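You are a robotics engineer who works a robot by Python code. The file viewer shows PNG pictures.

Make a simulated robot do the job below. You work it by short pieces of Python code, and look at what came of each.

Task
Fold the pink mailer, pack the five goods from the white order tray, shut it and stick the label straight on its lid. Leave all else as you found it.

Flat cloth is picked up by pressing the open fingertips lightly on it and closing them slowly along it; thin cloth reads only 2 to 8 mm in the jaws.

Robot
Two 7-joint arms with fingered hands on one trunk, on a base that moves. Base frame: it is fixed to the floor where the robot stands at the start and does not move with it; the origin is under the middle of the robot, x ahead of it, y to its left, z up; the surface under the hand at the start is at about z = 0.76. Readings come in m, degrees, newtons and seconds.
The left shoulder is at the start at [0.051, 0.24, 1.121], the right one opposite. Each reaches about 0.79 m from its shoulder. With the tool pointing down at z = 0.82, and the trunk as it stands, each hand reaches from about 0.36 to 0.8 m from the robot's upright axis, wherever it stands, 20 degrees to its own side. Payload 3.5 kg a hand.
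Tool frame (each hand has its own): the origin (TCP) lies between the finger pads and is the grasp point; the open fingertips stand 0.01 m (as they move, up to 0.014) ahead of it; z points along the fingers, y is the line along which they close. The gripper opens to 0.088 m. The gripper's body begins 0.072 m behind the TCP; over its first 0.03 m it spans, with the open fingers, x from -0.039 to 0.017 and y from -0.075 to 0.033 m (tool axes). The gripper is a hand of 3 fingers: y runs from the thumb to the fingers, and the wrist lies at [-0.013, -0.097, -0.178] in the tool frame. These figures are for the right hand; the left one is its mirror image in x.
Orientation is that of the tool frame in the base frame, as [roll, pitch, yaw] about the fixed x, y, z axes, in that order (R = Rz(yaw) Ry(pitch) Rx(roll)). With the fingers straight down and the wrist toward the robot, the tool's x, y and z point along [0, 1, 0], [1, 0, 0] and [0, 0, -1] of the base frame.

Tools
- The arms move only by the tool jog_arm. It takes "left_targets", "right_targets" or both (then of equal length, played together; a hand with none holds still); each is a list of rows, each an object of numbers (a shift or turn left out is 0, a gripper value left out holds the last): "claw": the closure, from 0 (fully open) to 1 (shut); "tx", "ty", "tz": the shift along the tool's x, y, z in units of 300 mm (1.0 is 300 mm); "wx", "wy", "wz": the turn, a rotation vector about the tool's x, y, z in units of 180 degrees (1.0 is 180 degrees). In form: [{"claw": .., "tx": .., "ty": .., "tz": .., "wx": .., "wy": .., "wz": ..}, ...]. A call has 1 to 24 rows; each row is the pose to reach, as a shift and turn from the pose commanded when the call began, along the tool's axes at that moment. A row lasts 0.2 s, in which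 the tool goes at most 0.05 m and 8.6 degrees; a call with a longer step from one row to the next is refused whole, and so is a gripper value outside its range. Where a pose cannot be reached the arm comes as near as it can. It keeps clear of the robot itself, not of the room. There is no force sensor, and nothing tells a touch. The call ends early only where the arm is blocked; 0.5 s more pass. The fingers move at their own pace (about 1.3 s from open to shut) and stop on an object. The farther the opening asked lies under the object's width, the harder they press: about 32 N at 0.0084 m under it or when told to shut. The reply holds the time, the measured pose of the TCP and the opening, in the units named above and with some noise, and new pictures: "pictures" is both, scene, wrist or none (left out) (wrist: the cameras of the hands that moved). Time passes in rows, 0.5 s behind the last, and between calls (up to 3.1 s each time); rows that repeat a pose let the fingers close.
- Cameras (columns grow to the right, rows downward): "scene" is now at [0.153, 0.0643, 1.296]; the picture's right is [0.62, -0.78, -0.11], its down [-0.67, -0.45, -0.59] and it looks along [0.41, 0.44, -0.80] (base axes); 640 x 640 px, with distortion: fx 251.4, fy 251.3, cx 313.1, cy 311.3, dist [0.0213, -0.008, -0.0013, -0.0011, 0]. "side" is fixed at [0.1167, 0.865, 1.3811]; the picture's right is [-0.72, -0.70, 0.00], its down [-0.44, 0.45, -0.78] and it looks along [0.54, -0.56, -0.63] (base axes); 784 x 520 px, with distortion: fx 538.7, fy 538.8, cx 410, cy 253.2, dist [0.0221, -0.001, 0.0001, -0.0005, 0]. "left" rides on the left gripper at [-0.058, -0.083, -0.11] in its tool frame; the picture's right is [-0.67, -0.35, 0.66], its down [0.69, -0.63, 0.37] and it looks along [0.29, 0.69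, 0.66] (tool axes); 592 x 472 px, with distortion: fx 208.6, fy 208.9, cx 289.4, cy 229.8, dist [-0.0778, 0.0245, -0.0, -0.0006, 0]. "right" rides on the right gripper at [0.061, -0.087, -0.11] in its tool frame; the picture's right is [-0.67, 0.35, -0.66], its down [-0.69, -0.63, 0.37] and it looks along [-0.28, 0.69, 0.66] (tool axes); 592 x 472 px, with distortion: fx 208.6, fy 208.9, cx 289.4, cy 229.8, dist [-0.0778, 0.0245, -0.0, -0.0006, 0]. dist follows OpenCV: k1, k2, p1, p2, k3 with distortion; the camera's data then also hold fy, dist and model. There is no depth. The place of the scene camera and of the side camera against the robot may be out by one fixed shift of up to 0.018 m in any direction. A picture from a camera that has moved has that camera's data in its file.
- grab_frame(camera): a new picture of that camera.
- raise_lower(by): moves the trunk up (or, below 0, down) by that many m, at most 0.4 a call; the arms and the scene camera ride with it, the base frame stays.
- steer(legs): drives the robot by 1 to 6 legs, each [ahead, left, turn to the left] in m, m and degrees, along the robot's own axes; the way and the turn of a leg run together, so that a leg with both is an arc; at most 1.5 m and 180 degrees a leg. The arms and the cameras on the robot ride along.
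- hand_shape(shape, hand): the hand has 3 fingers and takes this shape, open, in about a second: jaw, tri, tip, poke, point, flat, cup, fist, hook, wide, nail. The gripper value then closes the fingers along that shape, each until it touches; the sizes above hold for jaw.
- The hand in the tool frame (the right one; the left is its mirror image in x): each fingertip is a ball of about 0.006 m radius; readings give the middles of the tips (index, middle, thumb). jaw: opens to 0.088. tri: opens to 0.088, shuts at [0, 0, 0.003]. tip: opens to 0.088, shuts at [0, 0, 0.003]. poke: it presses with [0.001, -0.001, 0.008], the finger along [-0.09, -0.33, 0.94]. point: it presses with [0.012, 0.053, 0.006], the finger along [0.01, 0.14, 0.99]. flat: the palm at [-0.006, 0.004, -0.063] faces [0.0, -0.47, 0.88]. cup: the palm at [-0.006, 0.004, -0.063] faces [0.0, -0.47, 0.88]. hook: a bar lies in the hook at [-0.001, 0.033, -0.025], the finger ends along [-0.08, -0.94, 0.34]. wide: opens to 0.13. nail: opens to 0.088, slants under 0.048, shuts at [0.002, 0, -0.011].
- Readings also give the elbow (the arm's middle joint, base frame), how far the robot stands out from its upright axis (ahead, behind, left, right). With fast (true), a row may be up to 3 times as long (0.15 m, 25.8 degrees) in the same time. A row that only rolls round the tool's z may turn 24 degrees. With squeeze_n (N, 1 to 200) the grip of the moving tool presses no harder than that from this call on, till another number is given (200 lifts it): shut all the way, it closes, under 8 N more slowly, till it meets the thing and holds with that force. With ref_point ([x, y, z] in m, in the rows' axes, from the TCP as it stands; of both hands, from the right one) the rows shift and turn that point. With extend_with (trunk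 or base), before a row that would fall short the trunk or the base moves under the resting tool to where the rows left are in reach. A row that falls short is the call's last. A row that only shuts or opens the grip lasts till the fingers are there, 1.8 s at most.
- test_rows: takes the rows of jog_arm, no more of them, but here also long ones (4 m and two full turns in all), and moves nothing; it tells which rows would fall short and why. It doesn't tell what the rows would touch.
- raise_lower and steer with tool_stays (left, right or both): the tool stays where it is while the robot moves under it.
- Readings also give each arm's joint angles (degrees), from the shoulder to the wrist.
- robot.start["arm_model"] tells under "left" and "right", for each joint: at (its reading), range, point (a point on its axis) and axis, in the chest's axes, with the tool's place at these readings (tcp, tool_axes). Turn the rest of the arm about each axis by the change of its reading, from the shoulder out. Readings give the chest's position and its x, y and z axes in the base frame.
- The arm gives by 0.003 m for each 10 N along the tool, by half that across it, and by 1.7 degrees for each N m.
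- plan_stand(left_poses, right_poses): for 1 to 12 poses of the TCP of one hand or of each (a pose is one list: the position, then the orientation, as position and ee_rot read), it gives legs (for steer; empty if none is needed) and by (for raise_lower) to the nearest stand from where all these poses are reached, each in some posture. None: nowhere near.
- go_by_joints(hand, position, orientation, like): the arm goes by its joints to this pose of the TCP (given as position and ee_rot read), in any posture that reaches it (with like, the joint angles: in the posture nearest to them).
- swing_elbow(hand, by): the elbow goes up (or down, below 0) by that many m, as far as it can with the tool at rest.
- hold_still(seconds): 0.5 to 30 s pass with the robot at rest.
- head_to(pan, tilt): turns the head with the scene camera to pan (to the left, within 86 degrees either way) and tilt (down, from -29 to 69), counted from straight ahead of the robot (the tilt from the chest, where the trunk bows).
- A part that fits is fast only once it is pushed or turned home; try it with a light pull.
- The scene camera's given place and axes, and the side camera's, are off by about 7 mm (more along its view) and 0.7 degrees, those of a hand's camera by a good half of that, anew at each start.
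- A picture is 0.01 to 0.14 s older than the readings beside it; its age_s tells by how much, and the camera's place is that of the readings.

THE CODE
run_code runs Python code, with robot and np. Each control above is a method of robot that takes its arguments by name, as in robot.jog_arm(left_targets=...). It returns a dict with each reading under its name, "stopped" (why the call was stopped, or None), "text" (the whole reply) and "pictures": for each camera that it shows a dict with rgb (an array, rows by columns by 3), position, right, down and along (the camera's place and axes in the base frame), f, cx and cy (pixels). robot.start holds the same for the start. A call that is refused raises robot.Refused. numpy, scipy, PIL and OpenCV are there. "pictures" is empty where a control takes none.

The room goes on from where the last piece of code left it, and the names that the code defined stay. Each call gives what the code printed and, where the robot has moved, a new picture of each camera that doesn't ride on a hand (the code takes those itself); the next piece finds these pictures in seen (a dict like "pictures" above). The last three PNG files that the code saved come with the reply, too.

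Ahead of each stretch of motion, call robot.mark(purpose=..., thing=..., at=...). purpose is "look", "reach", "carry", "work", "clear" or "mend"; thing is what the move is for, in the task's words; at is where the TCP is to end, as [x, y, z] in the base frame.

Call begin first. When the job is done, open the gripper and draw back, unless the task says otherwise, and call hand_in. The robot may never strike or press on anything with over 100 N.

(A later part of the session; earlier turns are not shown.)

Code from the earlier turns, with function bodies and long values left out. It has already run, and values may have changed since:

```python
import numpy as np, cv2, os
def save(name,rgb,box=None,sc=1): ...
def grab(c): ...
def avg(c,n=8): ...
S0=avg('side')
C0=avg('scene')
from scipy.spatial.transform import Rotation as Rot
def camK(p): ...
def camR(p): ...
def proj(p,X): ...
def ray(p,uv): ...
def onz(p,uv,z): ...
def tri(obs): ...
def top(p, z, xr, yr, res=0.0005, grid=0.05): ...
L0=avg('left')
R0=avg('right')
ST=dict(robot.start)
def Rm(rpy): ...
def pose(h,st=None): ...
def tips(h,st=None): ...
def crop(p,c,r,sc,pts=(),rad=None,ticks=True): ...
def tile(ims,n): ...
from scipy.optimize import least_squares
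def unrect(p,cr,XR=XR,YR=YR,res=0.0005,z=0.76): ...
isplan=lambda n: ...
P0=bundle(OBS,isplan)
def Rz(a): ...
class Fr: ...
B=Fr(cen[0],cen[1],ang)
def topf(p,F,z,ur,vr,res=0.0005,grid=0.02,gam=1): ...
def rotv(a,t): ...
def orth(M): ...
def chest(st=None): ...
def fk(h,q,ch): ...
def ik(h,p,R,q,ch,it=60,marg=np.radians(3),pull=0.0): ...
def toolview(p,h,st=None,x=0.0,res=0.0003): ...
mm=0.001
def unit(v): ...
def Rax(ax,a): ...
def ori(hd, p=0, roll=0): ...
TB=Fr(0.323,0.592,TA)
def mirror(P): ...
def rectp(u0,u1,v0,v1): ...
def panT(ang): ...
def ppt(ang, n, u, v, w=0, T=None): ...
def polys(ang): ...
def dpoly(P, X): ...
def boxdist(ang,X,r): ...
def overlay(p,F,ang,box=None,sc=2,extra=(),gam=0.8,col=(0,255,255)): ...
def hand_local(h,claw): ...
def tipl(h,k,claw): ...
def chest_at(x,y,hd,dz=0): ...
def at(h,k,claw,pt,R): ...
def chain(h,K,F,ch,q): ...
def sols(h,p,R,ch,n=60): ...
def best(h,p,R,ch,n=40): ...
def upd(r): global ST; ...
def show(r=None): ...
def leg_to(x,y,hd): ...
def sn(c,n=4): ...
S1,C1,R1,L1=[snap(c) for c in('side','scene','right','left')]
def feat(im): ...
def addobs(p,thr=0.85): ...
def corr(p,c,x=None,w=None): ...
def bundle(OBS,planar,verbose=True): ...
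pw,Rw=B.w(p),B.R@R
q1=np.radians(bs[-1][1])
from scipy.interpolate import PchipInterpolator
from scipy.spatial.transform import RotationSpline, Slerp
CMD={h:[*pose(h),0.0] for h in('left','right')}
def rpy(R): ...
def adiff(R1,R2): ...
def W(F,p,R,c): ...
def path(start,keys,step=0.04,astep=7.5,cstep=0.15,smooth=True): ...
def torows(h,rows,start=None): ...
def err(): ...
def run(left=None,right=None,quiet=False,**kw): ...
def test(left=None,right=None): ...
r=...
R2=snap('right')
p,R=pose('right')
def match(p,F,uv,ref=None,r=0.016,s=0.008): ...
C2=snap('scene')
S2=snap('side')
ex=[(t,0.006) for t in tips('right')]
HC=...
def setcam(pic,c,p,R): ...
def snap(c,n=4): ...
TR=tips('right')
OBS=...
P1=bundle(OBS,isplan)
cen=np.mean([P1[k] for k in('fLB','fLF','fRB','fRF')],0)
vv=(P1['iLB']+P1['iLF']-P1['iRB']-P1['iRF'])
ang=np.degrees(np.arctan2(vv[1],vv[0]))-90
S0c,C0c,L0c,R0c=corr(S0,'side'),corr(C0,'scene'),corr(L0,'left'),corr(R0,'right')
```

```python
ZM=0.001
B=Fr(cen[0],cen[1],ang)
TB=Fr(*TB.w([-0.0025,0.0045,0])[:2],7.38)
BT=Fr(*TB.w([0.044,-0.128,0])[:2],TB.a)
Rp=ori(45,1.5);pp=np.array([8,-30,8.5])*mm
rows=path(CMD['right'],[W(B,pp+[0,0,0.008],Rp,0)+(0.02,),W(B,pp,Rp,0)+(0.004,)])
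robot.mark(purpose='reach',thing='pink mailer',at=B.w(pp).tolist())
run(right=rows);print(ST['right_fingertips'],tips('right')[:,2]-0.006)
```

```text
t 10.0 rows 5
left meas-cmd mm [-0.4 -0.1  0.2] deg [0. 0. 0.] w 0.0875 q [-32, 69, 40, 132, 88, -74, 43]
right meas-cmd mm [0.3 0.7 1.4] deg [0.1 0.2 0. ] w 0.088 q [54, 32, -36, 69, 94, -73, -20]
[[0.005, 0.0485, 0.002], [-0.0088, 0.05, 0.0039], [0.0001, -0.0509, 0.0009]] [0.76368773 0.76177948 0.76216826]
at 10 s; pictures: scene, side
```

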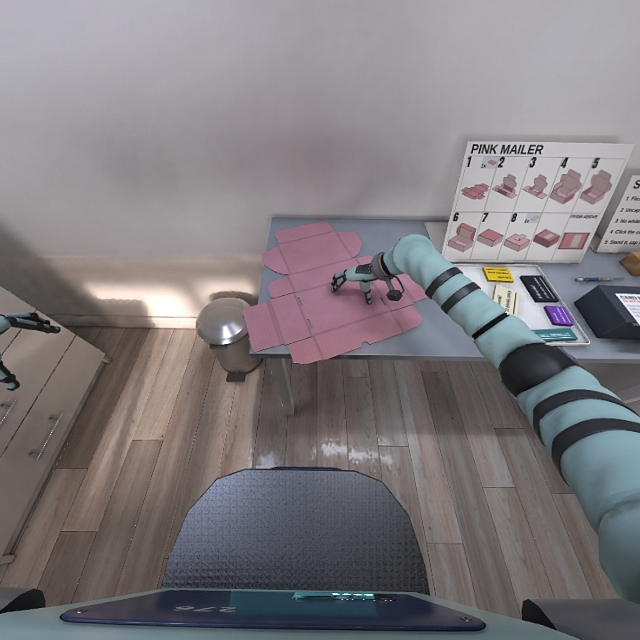

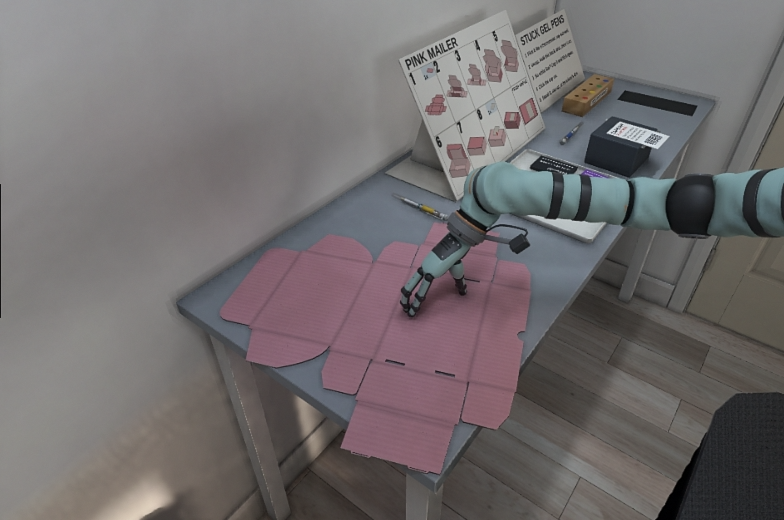

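```python
keys=[]
for t,ty,tx,ta in((.25,.33,.17,.2),(.5,.62,.45,.5),(.75,.85,.75,.8),(1,1,1,1)):
    a=TB.l(B.o);b=TB.l(BT.o)
    F=Fr(*TB.w([a[0]+(b[0]-a[0])*tx,a[1]+(b[1]-a[1])*ty,0])[:2],B.a+(BT.a-B.a)*ta)
    keys.append(W(F,pp,Rp,0))
rows=path(CMD['right'],keys,step=0.013)
robot.mark(purpose='carry',thing='pink mailer',at=keys[-1][0].tolist())
run(right=rows)
def look(F,ang,cams=('scene','side','right'),zoom=True,names='abc'):
    global PICS
    PICS={}
    for c,n in zip(cams,names):
        p=sn(c);PICS[c]=p
        ex=[(t,0.006) for h in('left','right') for t in tips(h)]
        box=None;sc=2
        if c in('scene','side') and zoom:
            A=ang if ang is not None else ANG
            uv=proj(p,F.w(np.concatenate(list(polys(A).values()))));lo=np.floor(uv.min(0))-25;hi=np.ceil(uv.max(0))+25
            box=(lo[0],lo[1],hi[0],hi[1]);sc=min(8,1200/(hi-lo).max())
        save(n+'.png',overlay(p,F,ang,box,sc,ex))
ANG={}
look(BT,{})
```

```text
t 12.9 rows 12
left meas-cmd mm [-0.2 -0.1  0.1] deg [0. 0. 0.] w 0.0875 q [-32, 69, 40, 132, 88, -74, 43]
right meas-cmd mm [0.4 1.3 1.1] deg [-0.1 -0.1 -0.2] w 0.0827 q [41, 28, -43, 106, 56, -80, 38]
at 13 s; pictures: scene, side, a.png, b.png, c.png
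```

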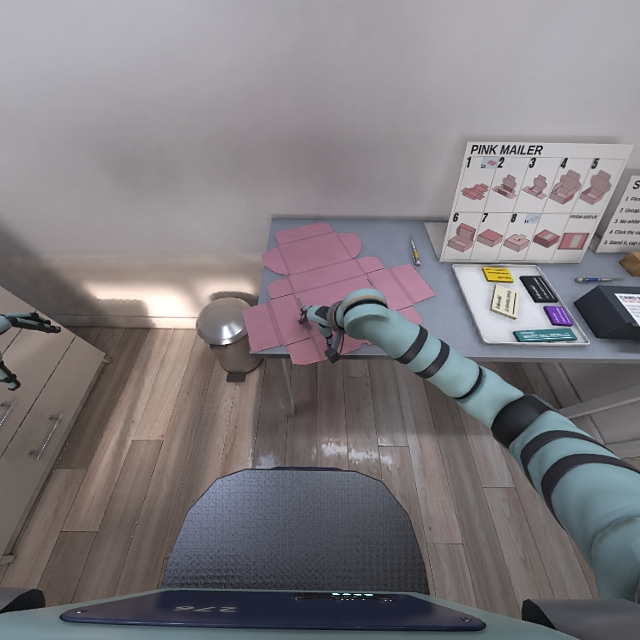

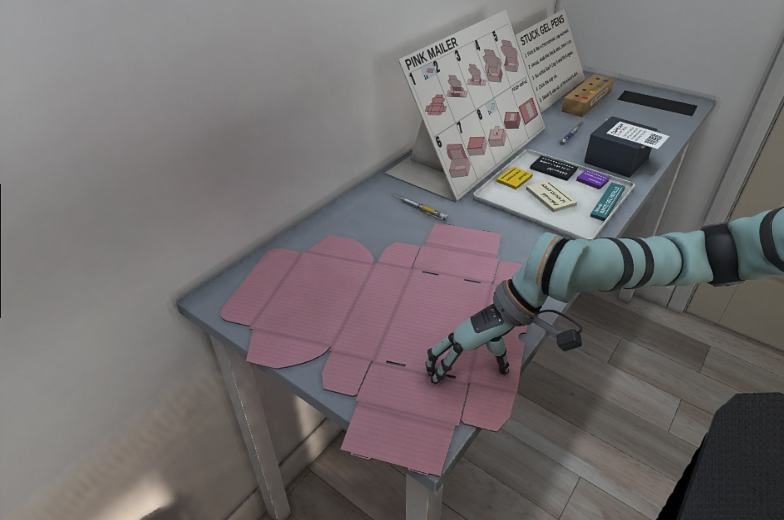

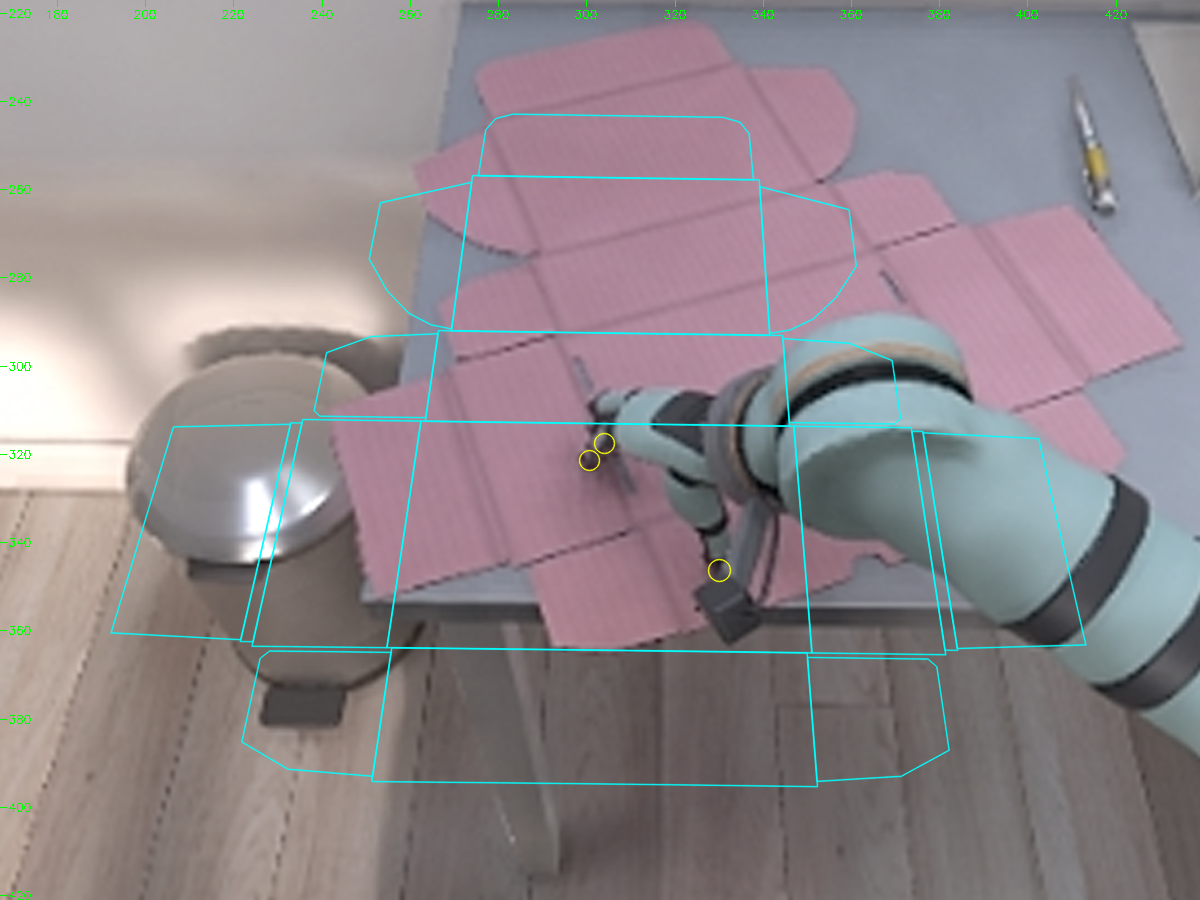

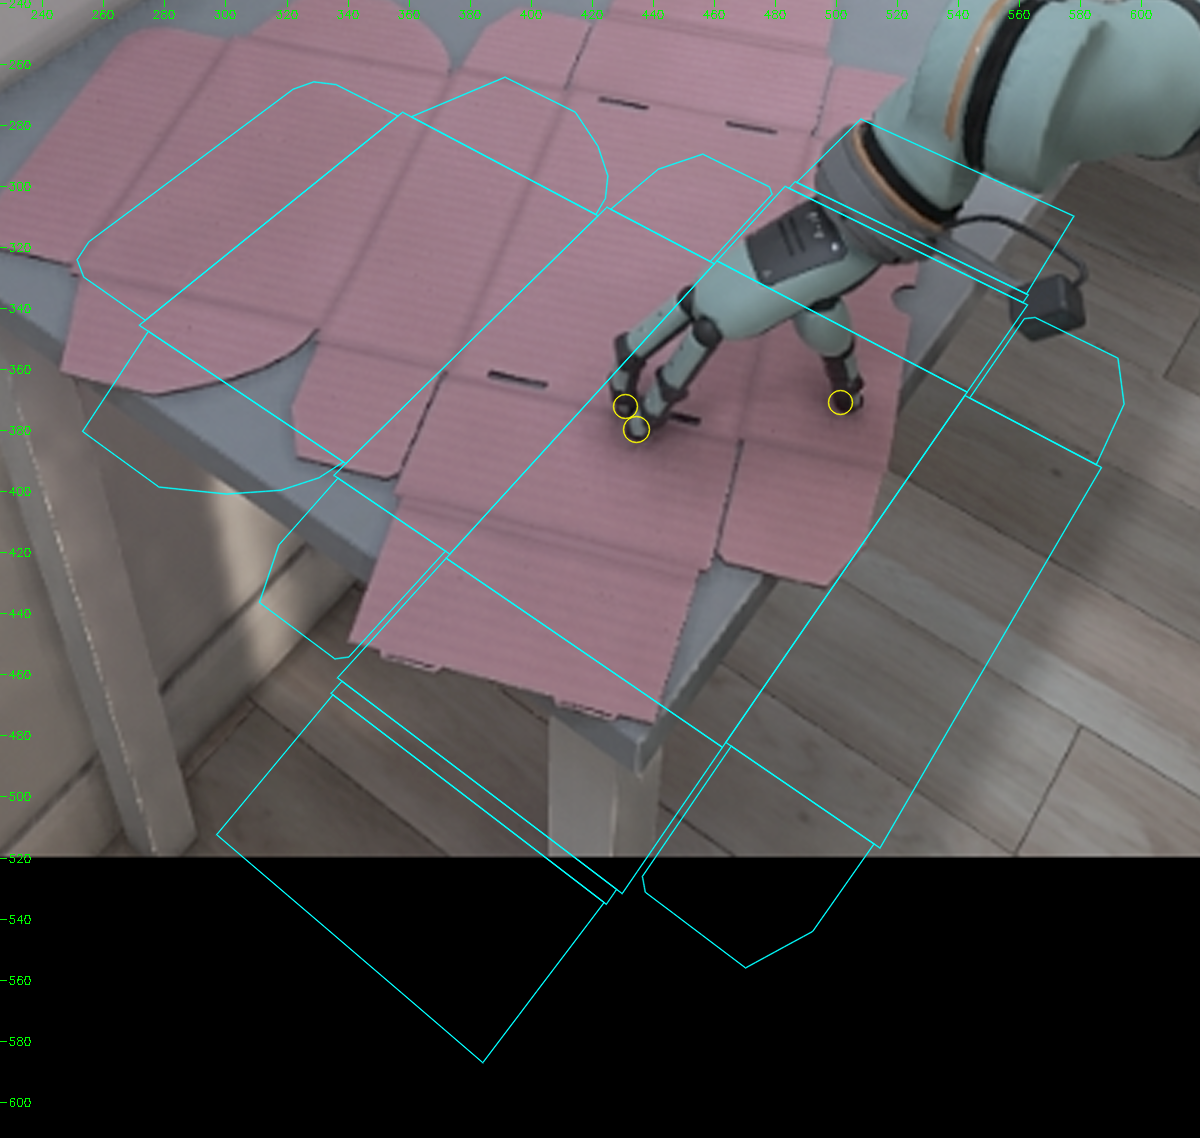

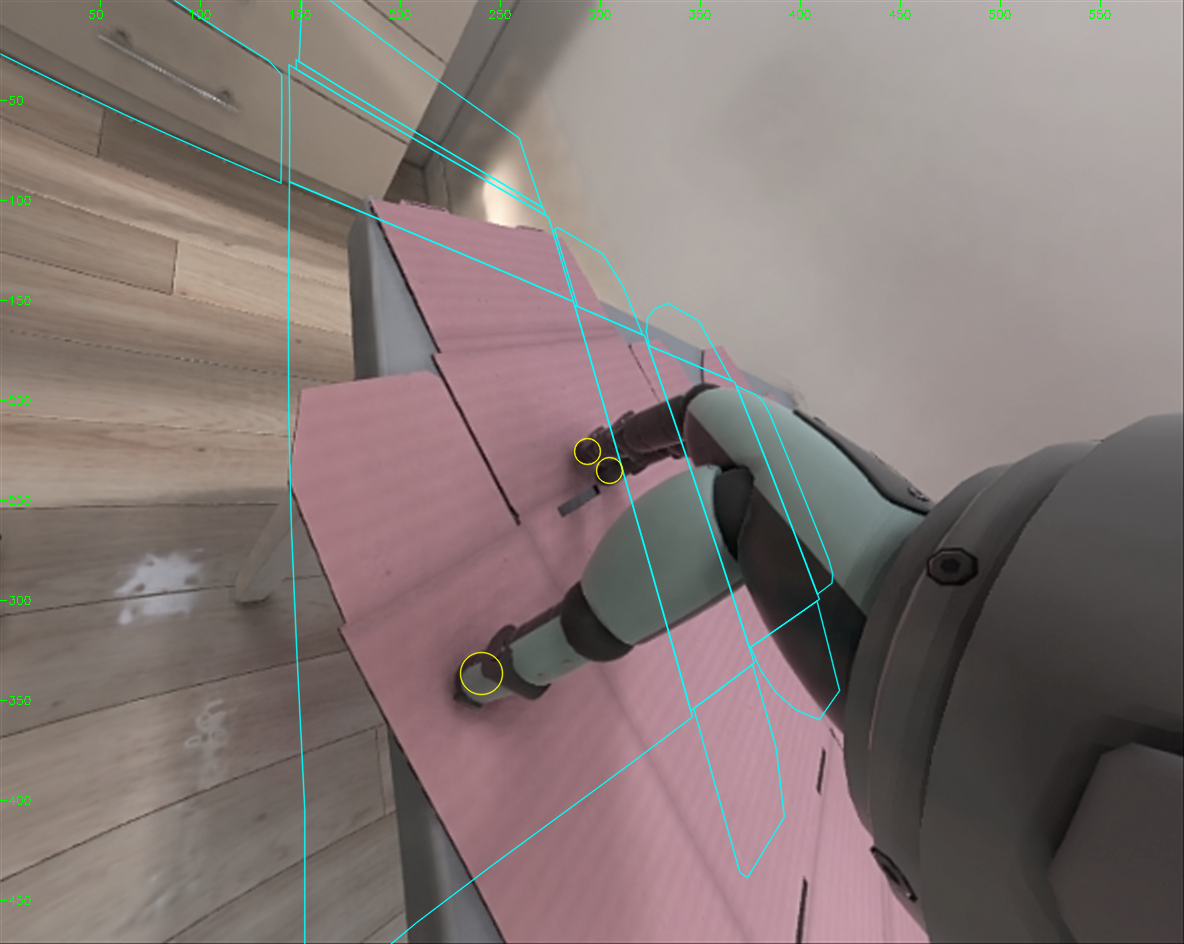

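```python
print(ST['right_fingertips'],tips('right')[:,2]-0.006)
def fitflat(pics,F,thr=0.85):
    A=[];Bq=[]
    for p in pics:
        for n in P1:
            if not isplan(n): continue
            l=B0.l(P1[n]);uv=proj(p,F.w(l));h,w=p['rgb'].shape[:2]
            if not(10<uv[0]<w-10 and 10<uv[1]<h-10): continue
            v,d=match(p,F,l[:2])
            if v>thr and abs(d).max()<0.0075: A.append(l[:2]);Bq.append(F.w(l+np.r_[d,0])[:2])
    A=np.array(A);Bq=np.array(Bq)
    so=least_squares(lambda x:(A@Rz(x[2])[:2,:2].T+x[:2]-Bq).ravel()*1000,[F.o[0],F.o[1],F.a],loss='soft_l1')
    print(len(A),'rms',np.sqrt(np.mean(so.fun**2)));return Fr(*so.x)
B0=B
B1=fitflat([PICS['side'],PICS['scene']],B0);print(B1.o,B1.a,TB.l(B1.o))
for n,(u,v) in dict(wallcorner=(-138.5,107),ear=(-133,148),wing=(248,158.5),flap=(64,252)).items(): print(n,(TB.l(B1.w([u*mm,v*mm,0]))*1000).round(1))
save('a.png',topf(PICS['right'],TB,0.002,(-0.05,0.1),(-0.3,0.0),0.00025,0.01))
```

```text
[[0.005, 0.0485, 0.002], [-0.0095, 0.0514, 0.0032], [0.001, -0.0494, 0.0015]] [0.76336154 0.76226318 0.76130563]
22 rms 0.606021586992418
[0.49796194 0.39295081 0.7605    ] 27.921460285710832 [ 0.15044026 -0.22437657  0.        ]
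wallcorner [ -16.8 -172.8    0. ]
ear [ -26.  -132.5    0. ]
wing [327.1  11.1   0. ]
flap [121.9  34.1   0. ]
at 13 s; pictures: a.png
```

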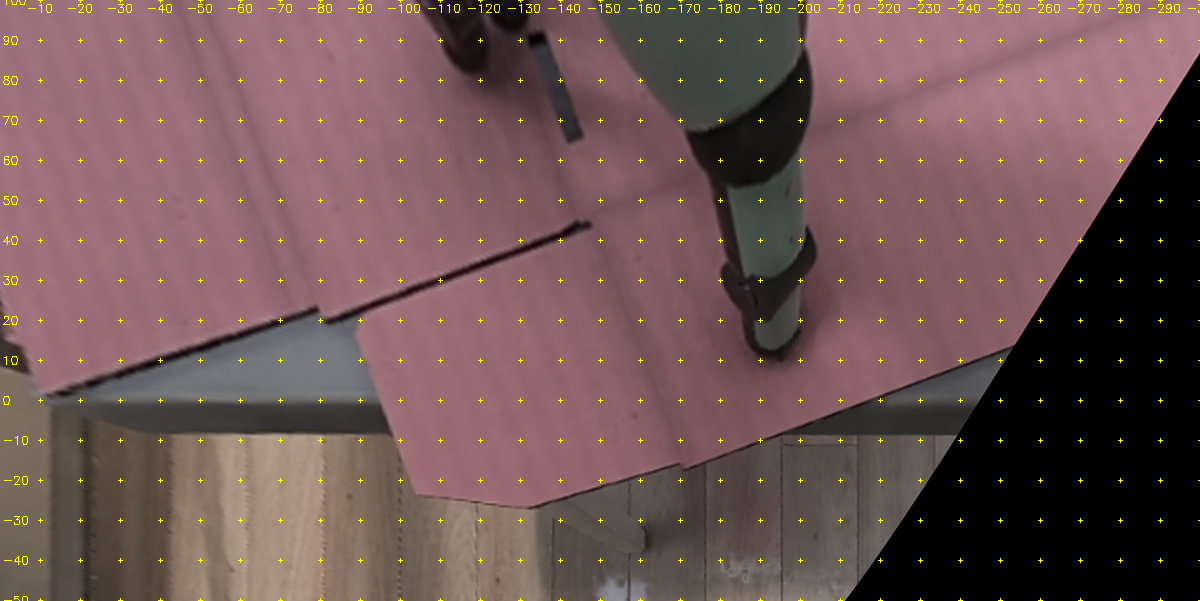

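```python
def tabledist(Xw,r):
    Y=TB.l(Xw);lo=np.array([0,-1.39,-0.022]);hi=np.array([0.515,0,0])
    d=np.maximum(lo-Y,Y-hi);return np.linalg.norm(np.maximum(d,0),axis=1)+np.minimum(d.max(1),0)-r
def hworld(h,row):
    X,r,nm=hand_local(h,row[2]);return row[0]+X@row[1].T,r,nm
def clear(h,row,F,ang,thr=0.012,other=None):
    X,r,nm=hworld(h,row);D=boxdist(ang,F.l(X),r);D['table']=tabledist(X,r)
    if other is not None:
        X2,r2,_=hworld('left' if h=='right' else 'right',other);D['other']=(np.linalg.norm(X[:,None]-X2[None],axis=-1)-r2[None]).min(1)-r-0.02
    out=[]
    for n,d in D.items():
        for part in np.unique(nm):
            m=d[nm==part].min()
            if m<thr: out.append('%s/%s %.0f'%(part,n,m*1000))
    return ', '.join(out)
def iks(h,rows,every=3,q=None):
    q=np.radians(ST[h+'_joint angles']) if q is None else q;ch=chest()
    for i,rw in enumerate(rows):
        q,e=ik(h,rw[0],rw[1],q,ch,it=20)
        if i%every==0 or e>0.001 or i==len(rows)-1: print('  ik',i,round(e*1000,1),np.degrees(q).round().astype(int).tolist())
    return q
def key(h,F,k,claw,pt,R): # tip k at box-frame point pt (m)
    return (F.w(np.asarray(pt)-R@tipl(h,k,claw)),F.R@R,claw)
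hold=key('right',B1,'c',0,[0.010,-0.048,0.0065],ori(60,1.5))
lift=[]
for th,r_,v_,hd,p_ in[(-12,58,106,-50,72),(0,58,106,-50,72),(12,57,104,-50,68),(25,55,100,-48,62),(45,53,96,-45,52),(65,52,93,-42,42),(85,52,92,-40,32),(105,52,92,-40,24)]:
    a={'front':th};k=key('left',B1,'t',0.3,ppt(a,'front',-70.5-r_,v_,-7),ori(hd,p_));lift.append((th,k))
    print(th,clear('left',k,B1,{'front':max(th,0)},other=hold))
print('hold',clear('right',hold,B1,{'front':105}),hold[0])
pre=key('left',B1,'t',0.3,np.array([-160,135,-18])*mm,ori(-50,72))
via=(np.array([0.24,0.62,0.84]),B1.R@ori(-45,45),0.2)
appr=path(CMD['left'],[via,pre,lift[0][1]+(0.015,)])
print([clear('left',k,B1,{}) for k in appr])
arc=path(lift[0][1],[k for _,k in lift[1:]],step=0.009)
print(len(appr),len(arc));iks('left',appr+arc)
test(left=appr+arc)
```

```text
-12 thb/front 5, thb/eFL -1, thb/table -1
0 thb/front -3, thb/eFL -8, thb/table 1
12 thb/front -4, thb/eFL -8, thb/table 2
25 thb/front -7, thb/eFL -7, thb/table 12
45 thb/front -6, thb/eFL -4
65 thb/front -3, thb/eFL 2
85 thb/front 0, thb/eFL 6
105 thb/front 0, thb/eFL 9
hold idx/floor -0, mid/floor -1, thb/floor -2, idx/table 2, mid/table 1, thb/table -0 [0.52828242 0.35546132 0.76875594]
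['', '', '', '', '', '', '', '', '', '', '', '', '', '', 'thb/front 12, thb/eFL 7', 'thb/front 5, thb/eFL -1, thb/table -1']
16 14
  ik 0 0.1 [-30, 63, 35, 138, 79, -69, 42]
  ik 1 1.2 [-63, 88, 42, 141, 35, -33, 75]
  ik 2 13.9 [-63, 95, 33, 141, -2, -29, 107]
  ik 3 19.9 [-63, 111, 21, 141, -33, -47, 147]
  ik 4 22.3 [-63, 134, 12, 141, -33, -74, 169]
  ik 5 40.2 [-63, 141, 15, 141, -31, -76, 169]
  ik 6 62.8 [-63, 144, 16, 141, -34, -79, 169]
  ik 7 89.7 [-63, 144, 20, 141, -36, -75, 169]
  ik 8 124.4 [-63, 144, 26, 141, -36, -69, 167]
  ik 9 161.8 [-63, 144, 30, 141, -37, -64, 164]
  ik 10 197.5 [-63, 144, 34, 141, -38, -62, 162]
  ik 11 227.5 [-63, 144, 31, 141, -47, -65, 168]
  ik 12 243.1 [-63, 144, 32, 141, -48, -67, 168]
  ik 13 246.3 [-63, 144, 37, 137, -47, -57, 167]
  ik 14 249.9 [-63, 144, 38, 136, -47, -55, 167]
  ik 15 252.9 [-63, 144, 39, 135, -46, -54, 167]
  ik 16 247.5 [-63, 144, 40, 135, -45, -55, 166]
  ik 17 240.6 [-63, 144, 41, 136, -43, -54, 164]
  ik 18 233.2 [-63, 144, 42, 136, -40, -53, 163]
  ik 19 227.3 [-63, 144, 44, 136, -35, -51, 160]
  ik 20 220.9 [-63, 144, 46, 136, -32, -50, 159]
  ik 21 215.4 [-63, 144, 48, 136, -25, -48, 154]
  ik 22 210.4 [-63, 144, 49, 135, -24, -47, 155]
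  ik 23 206.4 [-63, 144, 50, 135, -20, -45, 153]
  ik 24 203.3 [-63, 144, 52, 134, -15, -44, 151]
  ik 25 201.0 [-63, 144, 53, 134, -10, -43, 148]
  ik 26 199.3 [-63, 144, 55, 133, -4, -41, 144]
  ik 27 198.9 [-63, 144, 55, 135, -1, -45, 145]
  ik 28 198.9 [-63, 144, 57, 133, 3, -43, 141]
  ik 29 199.4 [-63, 144, 57, 133, 8, -43, 137]
left hand would fall short: row 2, 3, 4, 5, 6, 7, 8, 9, 10, 11, 12, 13, 14, 15, 16, 17, 18, 19, 20, 21, 22, 23, 24 (row 2: joint 1, 4 at its end (1 is at the shoulder); short by 0.019 m and 3.0 degrees; another posture of the arm reaches the last pose; with extend_with the robot looks for a place from which the rows are in reach)
left fingertips at the last pose, as now bent (base frame): [[0.472, 0.421, 0.851], [0.476, 0.434, 0.851], [0.384, 0.445, 0.812]]
at 13 s; pictures: scene, side
```

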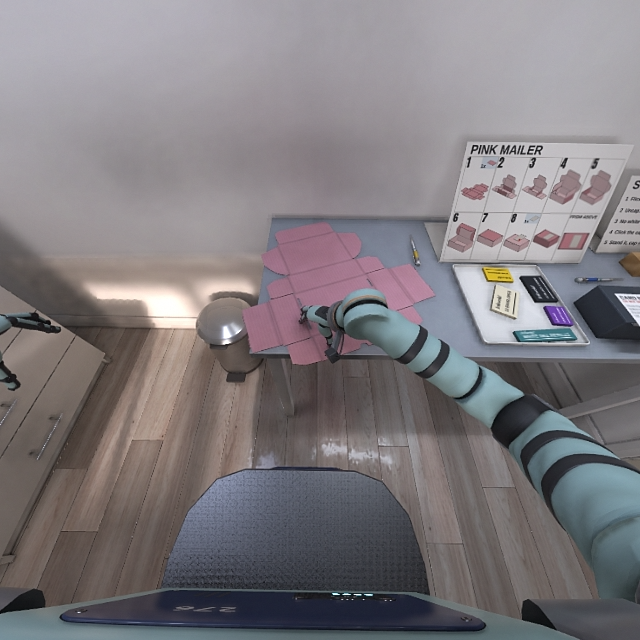

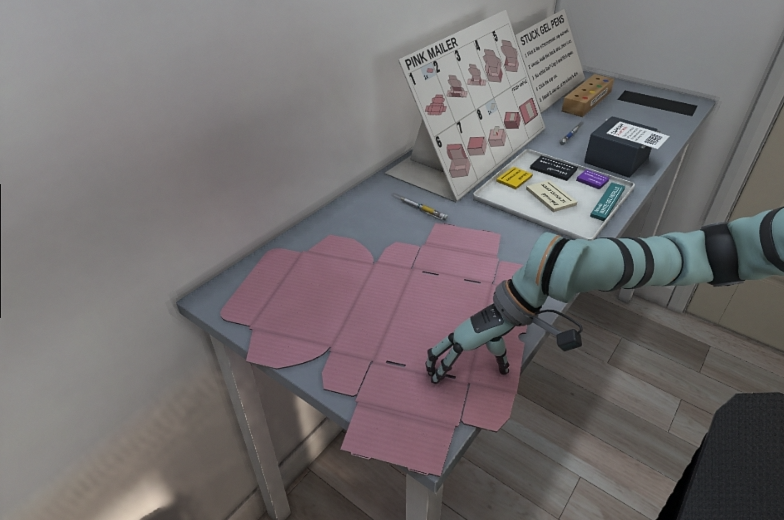

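```python
def touch(h,F,row,ang,pans,n_box,parts=None,gap=0):
    """shift row along n_box (box frame; pointing away from the panel) until the hand just touches"""
    p,R,c=row[:3];n=F.R@unit(n_box);X,r,nm=hand_local(h,c)
    if parts: m=np.isin(nm,parts);X=X[m];r=r[m]
    for s in np.arange(0.05,-0.03,-0.0004):
        D=boxdist(ang,F.l(p+n*s+X@R.T),r)
        if min(D[k].min() for k in pans)<=gap: break
    return (p+n*s,R,c)
def nrm(ang,n): return panT(ang)[n][0]@np.array([0,0,-1.]) # outer normal
lift=[]
for th,r_,v_,hd,p_ in[(-16,62,101,-42,72),(0,61,101,-42,72),(12,60,99,-42,68),(25,59,96,-42,62),(45,57,92,-42,52),(65,55,90,-40,42),(85,54,90,-40,32),(105,54,90,-40,24)]:
    a={'front':th};k=key('left',B1,'t',0.3,ppt(a,'front',-70.5-r_,v_,-7),ori(hd,p_))
    k2=touch('left',B1,k,a,['front','eFL'],nrm(a,'front'),['thb']);lift.append((th,k2))
    print(th,((k2[0]-k[0])*1000).round(0),clear('left',k2,B1,{'front':max(th,0)},other=hold),(TB.l(k2[0]+k2[1]@tipl('left','t',.3))*1000).round())
pre=key('left',B1,'t',0.3,np.array([-158,125,-22])*mm,ori(-42,72))
via=(np.array([0.31,0.70,0.90]),B1.R@ori(-45,20),0.1)
via2=(np.array([0.30,0.54,0.83]),B1.R@ori(-45,50),0.2)
appr=path(CMD['left'],[via,via2,pre,lift[0][1]+(0.015,)])
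print([clear('left',k,B1,{},0.02) for k in appr])
arc=path(lift[0][1],[k for _,k in lift[1:]],step=0.009)
print(len(appr),len(arc));iks('left',appr+arc)
test(left=appr+arc)
```

```text
-16 [  3.   2. -12.] thb/eFL 11, thb/table 5 [  -2. -174.  -35.]
0 [ 0.  0. -8.] thb/front -0, thb/eFL 0, thb/table 2 [  -8. -176.  -14.]
12 [-1. -1. -8.] thb/front -0, thb/eFL 1, thb/table 2 [  -8. -178.   -1.]
25 [-3. -1. -6.] thb/front -0, thb/eFL 2, thb/table 8 [  -5. -180.   13.]
45 [-3. -2. -3.] thb/front -0, thb/eFL 4 [   7. -180.   33.]
65 [-2. -1. -1.] thb/front -0, thb/eFL 7 [  23. -176.   47.]
85 [0. 0. 0.] thb/front -0, thb/eFL 8 [  42. -169.   54.]
105 [ 0.  0. -0.] thb/front -0, thb/eFL 11 [  60. -162.   55.]
['', '', '', '', '', '', '', '', '', '', '', 'thb/eFL 16', '', '', 'thb/table 17', 'thb/front 15, thb/eFL 11, thb/table 5']
16 16
  ik 0 0.0 [-24, 72, 31, 133, 82, -70, 45]
  ik 3 0.0 [0, 70, 4, 137, 64, -63, 49]
  ik 6 6.7 [0, 20, 0, 141, 51, -71, 15]
  ik 9 0.0 [-16, 7, -23, 128, 25, -18, -17]
  ik 12 0.0 [-8, -1, -37, 93, 5, 38, -36]
  ik 15 0.0 [0, -4, -35, 83, 5, 41, -36]
  ik 18 0.0 [-4, -5, -35, 91, 7, 32, -36]
  ik 21 0.0 [-8, -12, -31, 102, 12, 8, -35]
  ik 24 0.1 [-7, -20, -28, 108, -6, -17, -10]
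  ik 27 0.0 [3, -20, -27, 110, -10, -42, 10]
  ik 30 0.0 [15, -20, -21, 107, -2, -62, 16]
  ik 31 0.0 [18, -20, -19, 105, 0, -67, 18]
every row is in reach
left fingertips at the last pose, as now bent (base frame): [[0.473, 0.419, 0.853], [0.478, 0.433, 0.853], [0.386, 0.443, 0.814]]
at 13 s; pictures: scene, side
```

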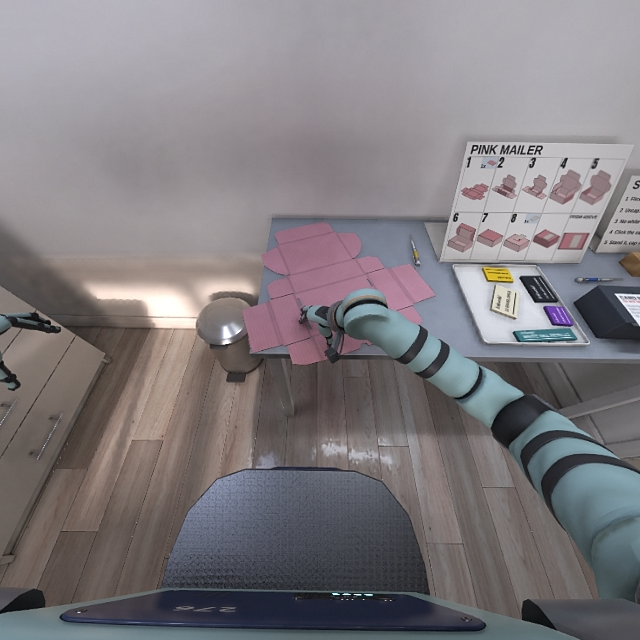

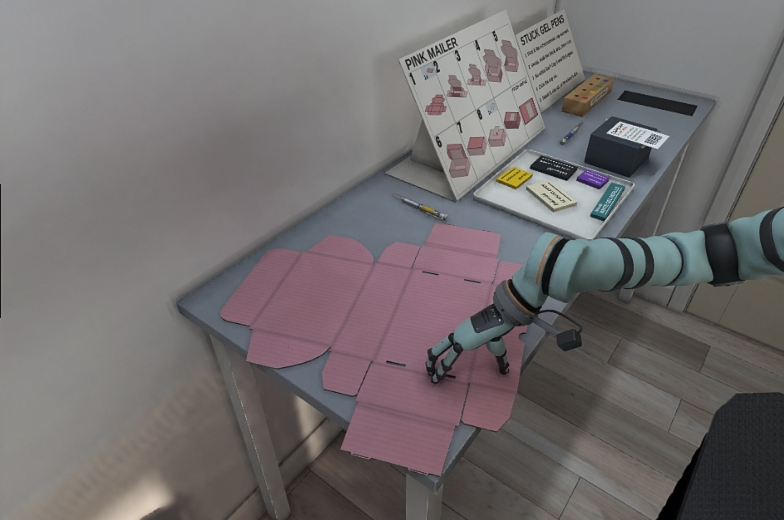

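```python
k0=lift[1][1];st0=(k0[0]+TB.R@np.array([-0.004,0,-0.004]),k0[1],k0[2])
pre=(k0[0]+TB.R@np.array([-0.035,0.012,-0.006]),k0[1],k0[2])
appr=path(CMD['left'],[via,via2,pre,st0+(0.012,)])
print([clear('left',k,B1,{},0.02) for k in appr[-6:]])
up=lambda k,dz:(k[0]+[0,0,dz],k[1],k[2])
c=CMD['right']
rr=path(c,[up(c,0.015)+(0.015,),up(hold,0.018),hold+(0.007,)],step=0.035)
robot.mark(purpose='reach',thing='pink mailer: front wall',at=st0[0].tolist())
run(left=appr,right=rr);print(ST['left_fingertips'],(TB.l(tips('left'))*1000).round(1),tips('right')[:,2]-0.006)
look(B1,{},('scene','side','left'))
```

```text
['', 'thb/eFL 17', '', '', 'thb/front 15, thb/eFL 16', 'thb/front 5, thb/eFL 6, thb/table 6']
t 18.7 rows 16
left meas-cmd mm [-3.4 -2.9  2.4] deg [-0.1 -0.1 -0.3] w 0.063 q [12, 12, -57, 90, 46, 54, -71]
right meas-cmd mm [ 0.5 -1.5  2.4] deg [-0.  -0.1 -0.1] w 0.0795 q [59, 31, -35, 57, 108, -82, -39]
[[-0.005, 0.0371, 0.0043], [0.0088, 0.037, 0.0027], [0.0004, -0.0378, 0.0029]] [[   6.  -192.3   53.8]
 [   9.7 -179.    54.2]
 [ -14.7 -178.4  -17.1]] [0.76446154 0.76382112 0.76243495]
at 21 s; pictures: scene, side, a.png, b.png, c.png
```

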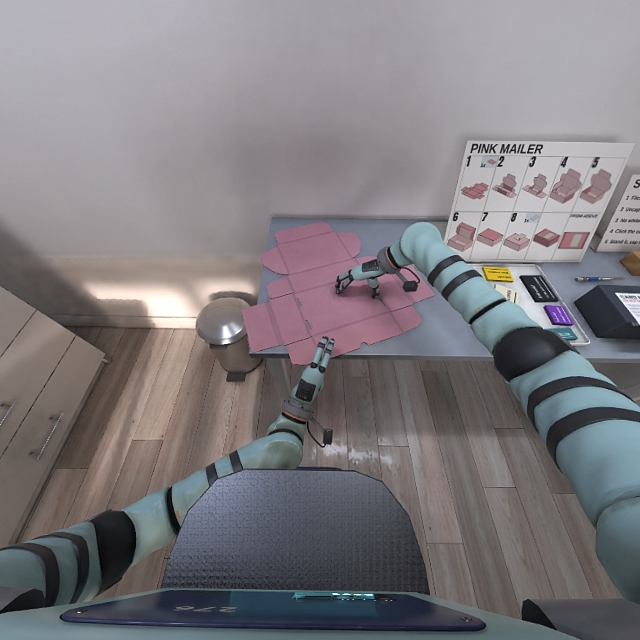

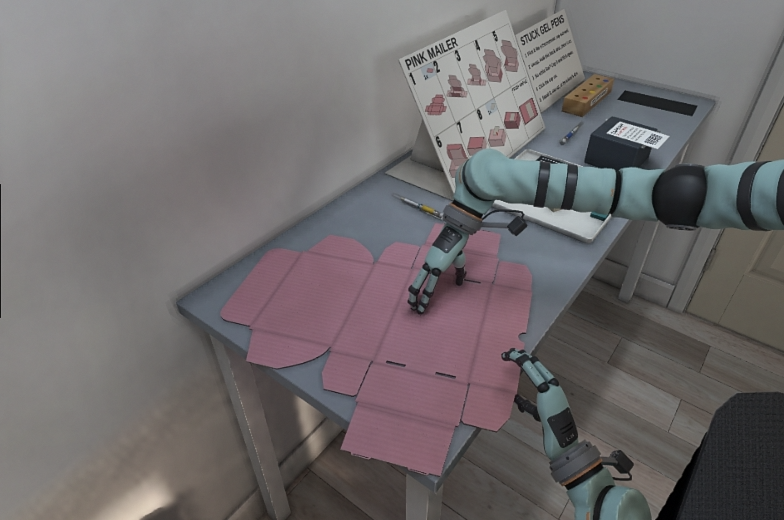

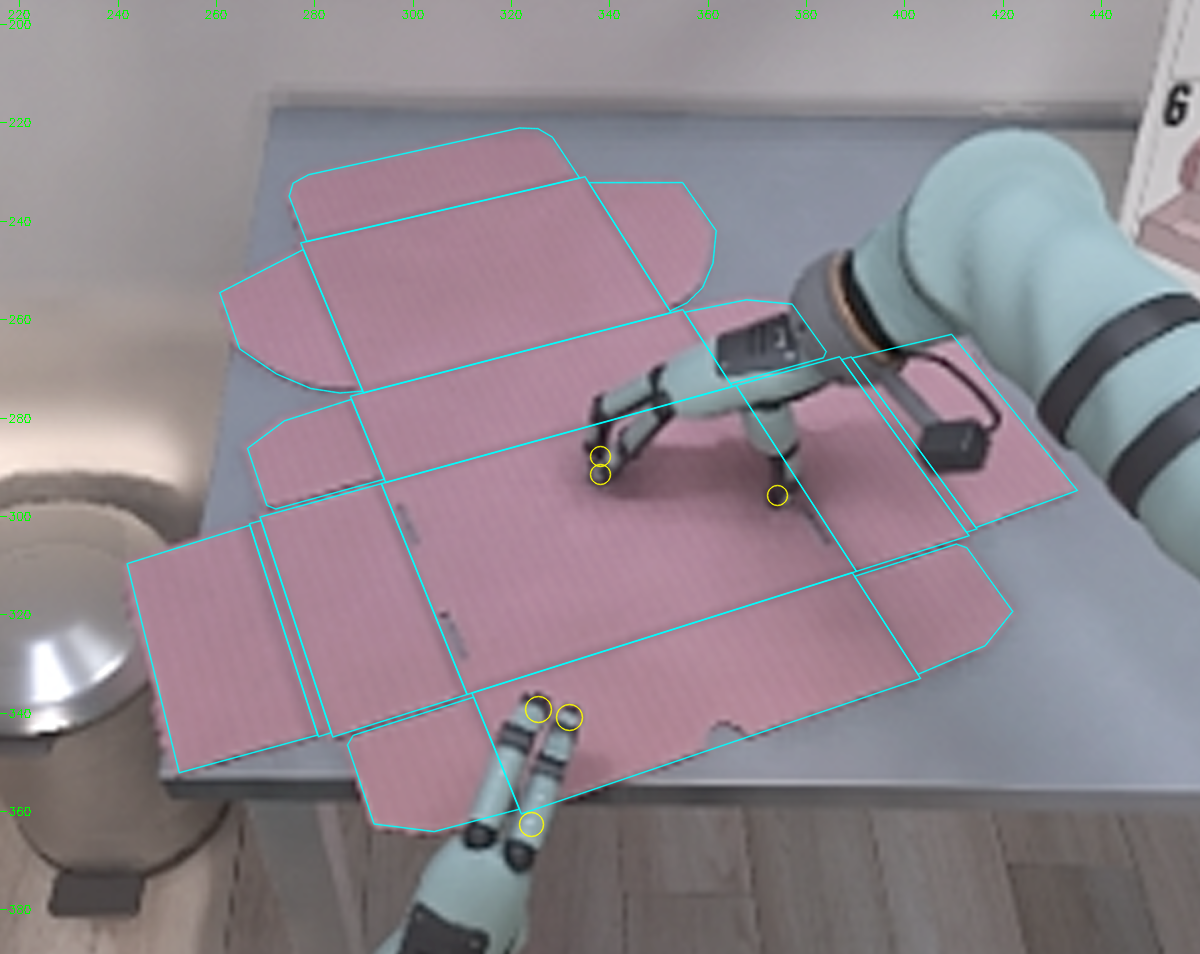

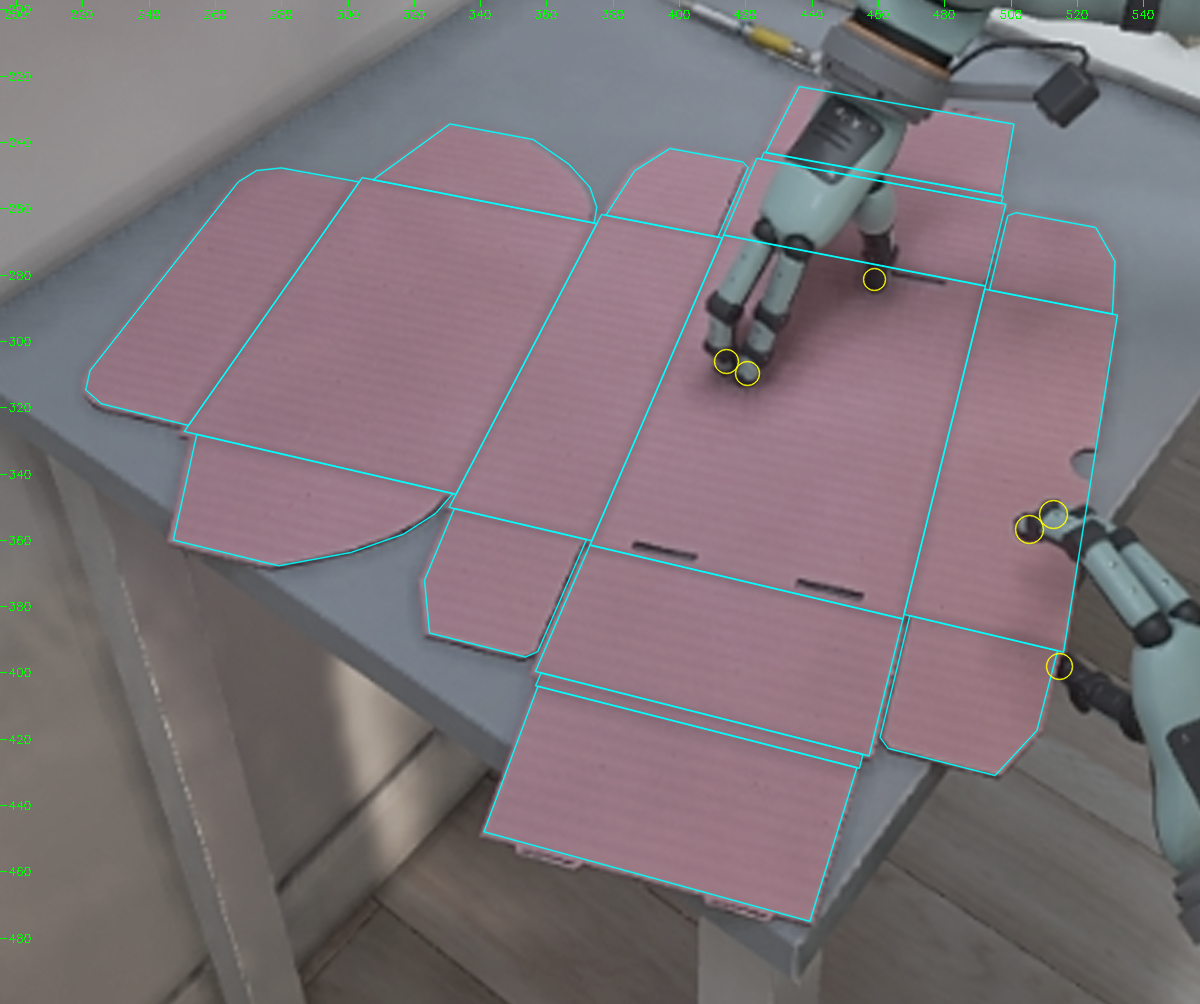

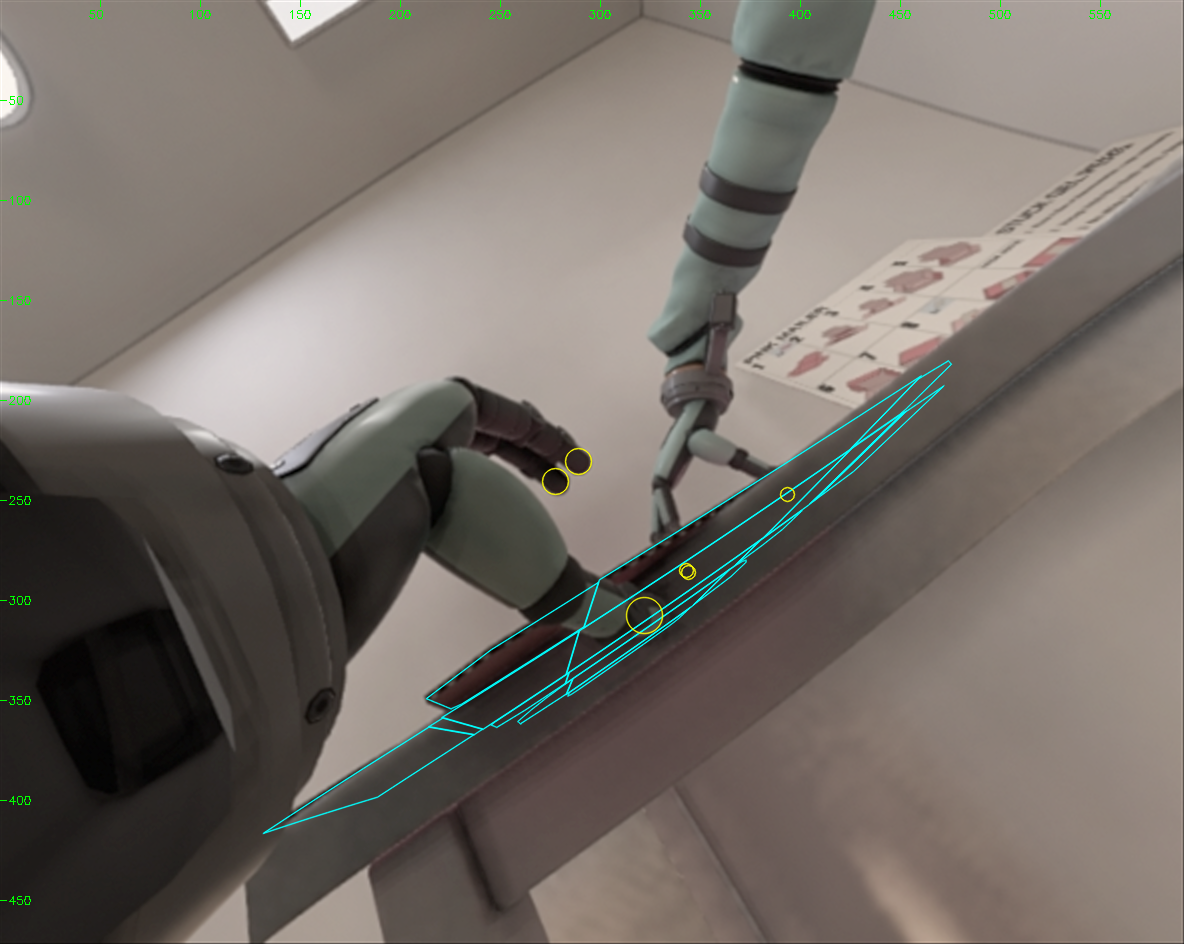

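```python
print(ST['right_fingertips'])
def resync(h,k=1.0):
    p,R=pose(h);CMD[h][0]=CMD[h][0]+(p-CMD[h][0])*k
    CMD[h][1]=Rot.from_rotvec(Rot.from_matrix(R@CMD[h][1].T).as_rotvec()*k).as_matrix()@CMD[h][1]
resync('left')
arc=path(CMD['left'],[k for _,k in lift[1:5]],step=0.008)
robot.mark(purpose='work',thing='pink mailer: front wall',at=lift[-1][1][0].tolist())
run(left=arc);print((B1.l(tips('left'))*1000).round(1))
look(B1,{'front':45},('scene','side','right'))
```

```text
[[0.005, 0.0485, 0.002], [-0.008, 0.0499, 0.0027], [0.0007, -0.0483, 0.0015]]
t 23.3 rows 8
left meas-cmd mm [0.3 2.4 1.1] deg [ 0.3 -0.3  0.2] w 0.0628 q [9, 5, -45, 109, 110, 37, -130]
right meas-cmd mm [ 0.6 -0.2  6.4] deg [ 0.2 -0.2 -0.3] w 0.078 q [59, 31, -35, 57, 108, -82, -39]
[[ -85.7   58.3   90.9]
 [ -77.5   69.4   91.9]
 [-118.    94.6   33. ]]
at 26 s; pictures: scene, side, a.png, b.png, c.png
```

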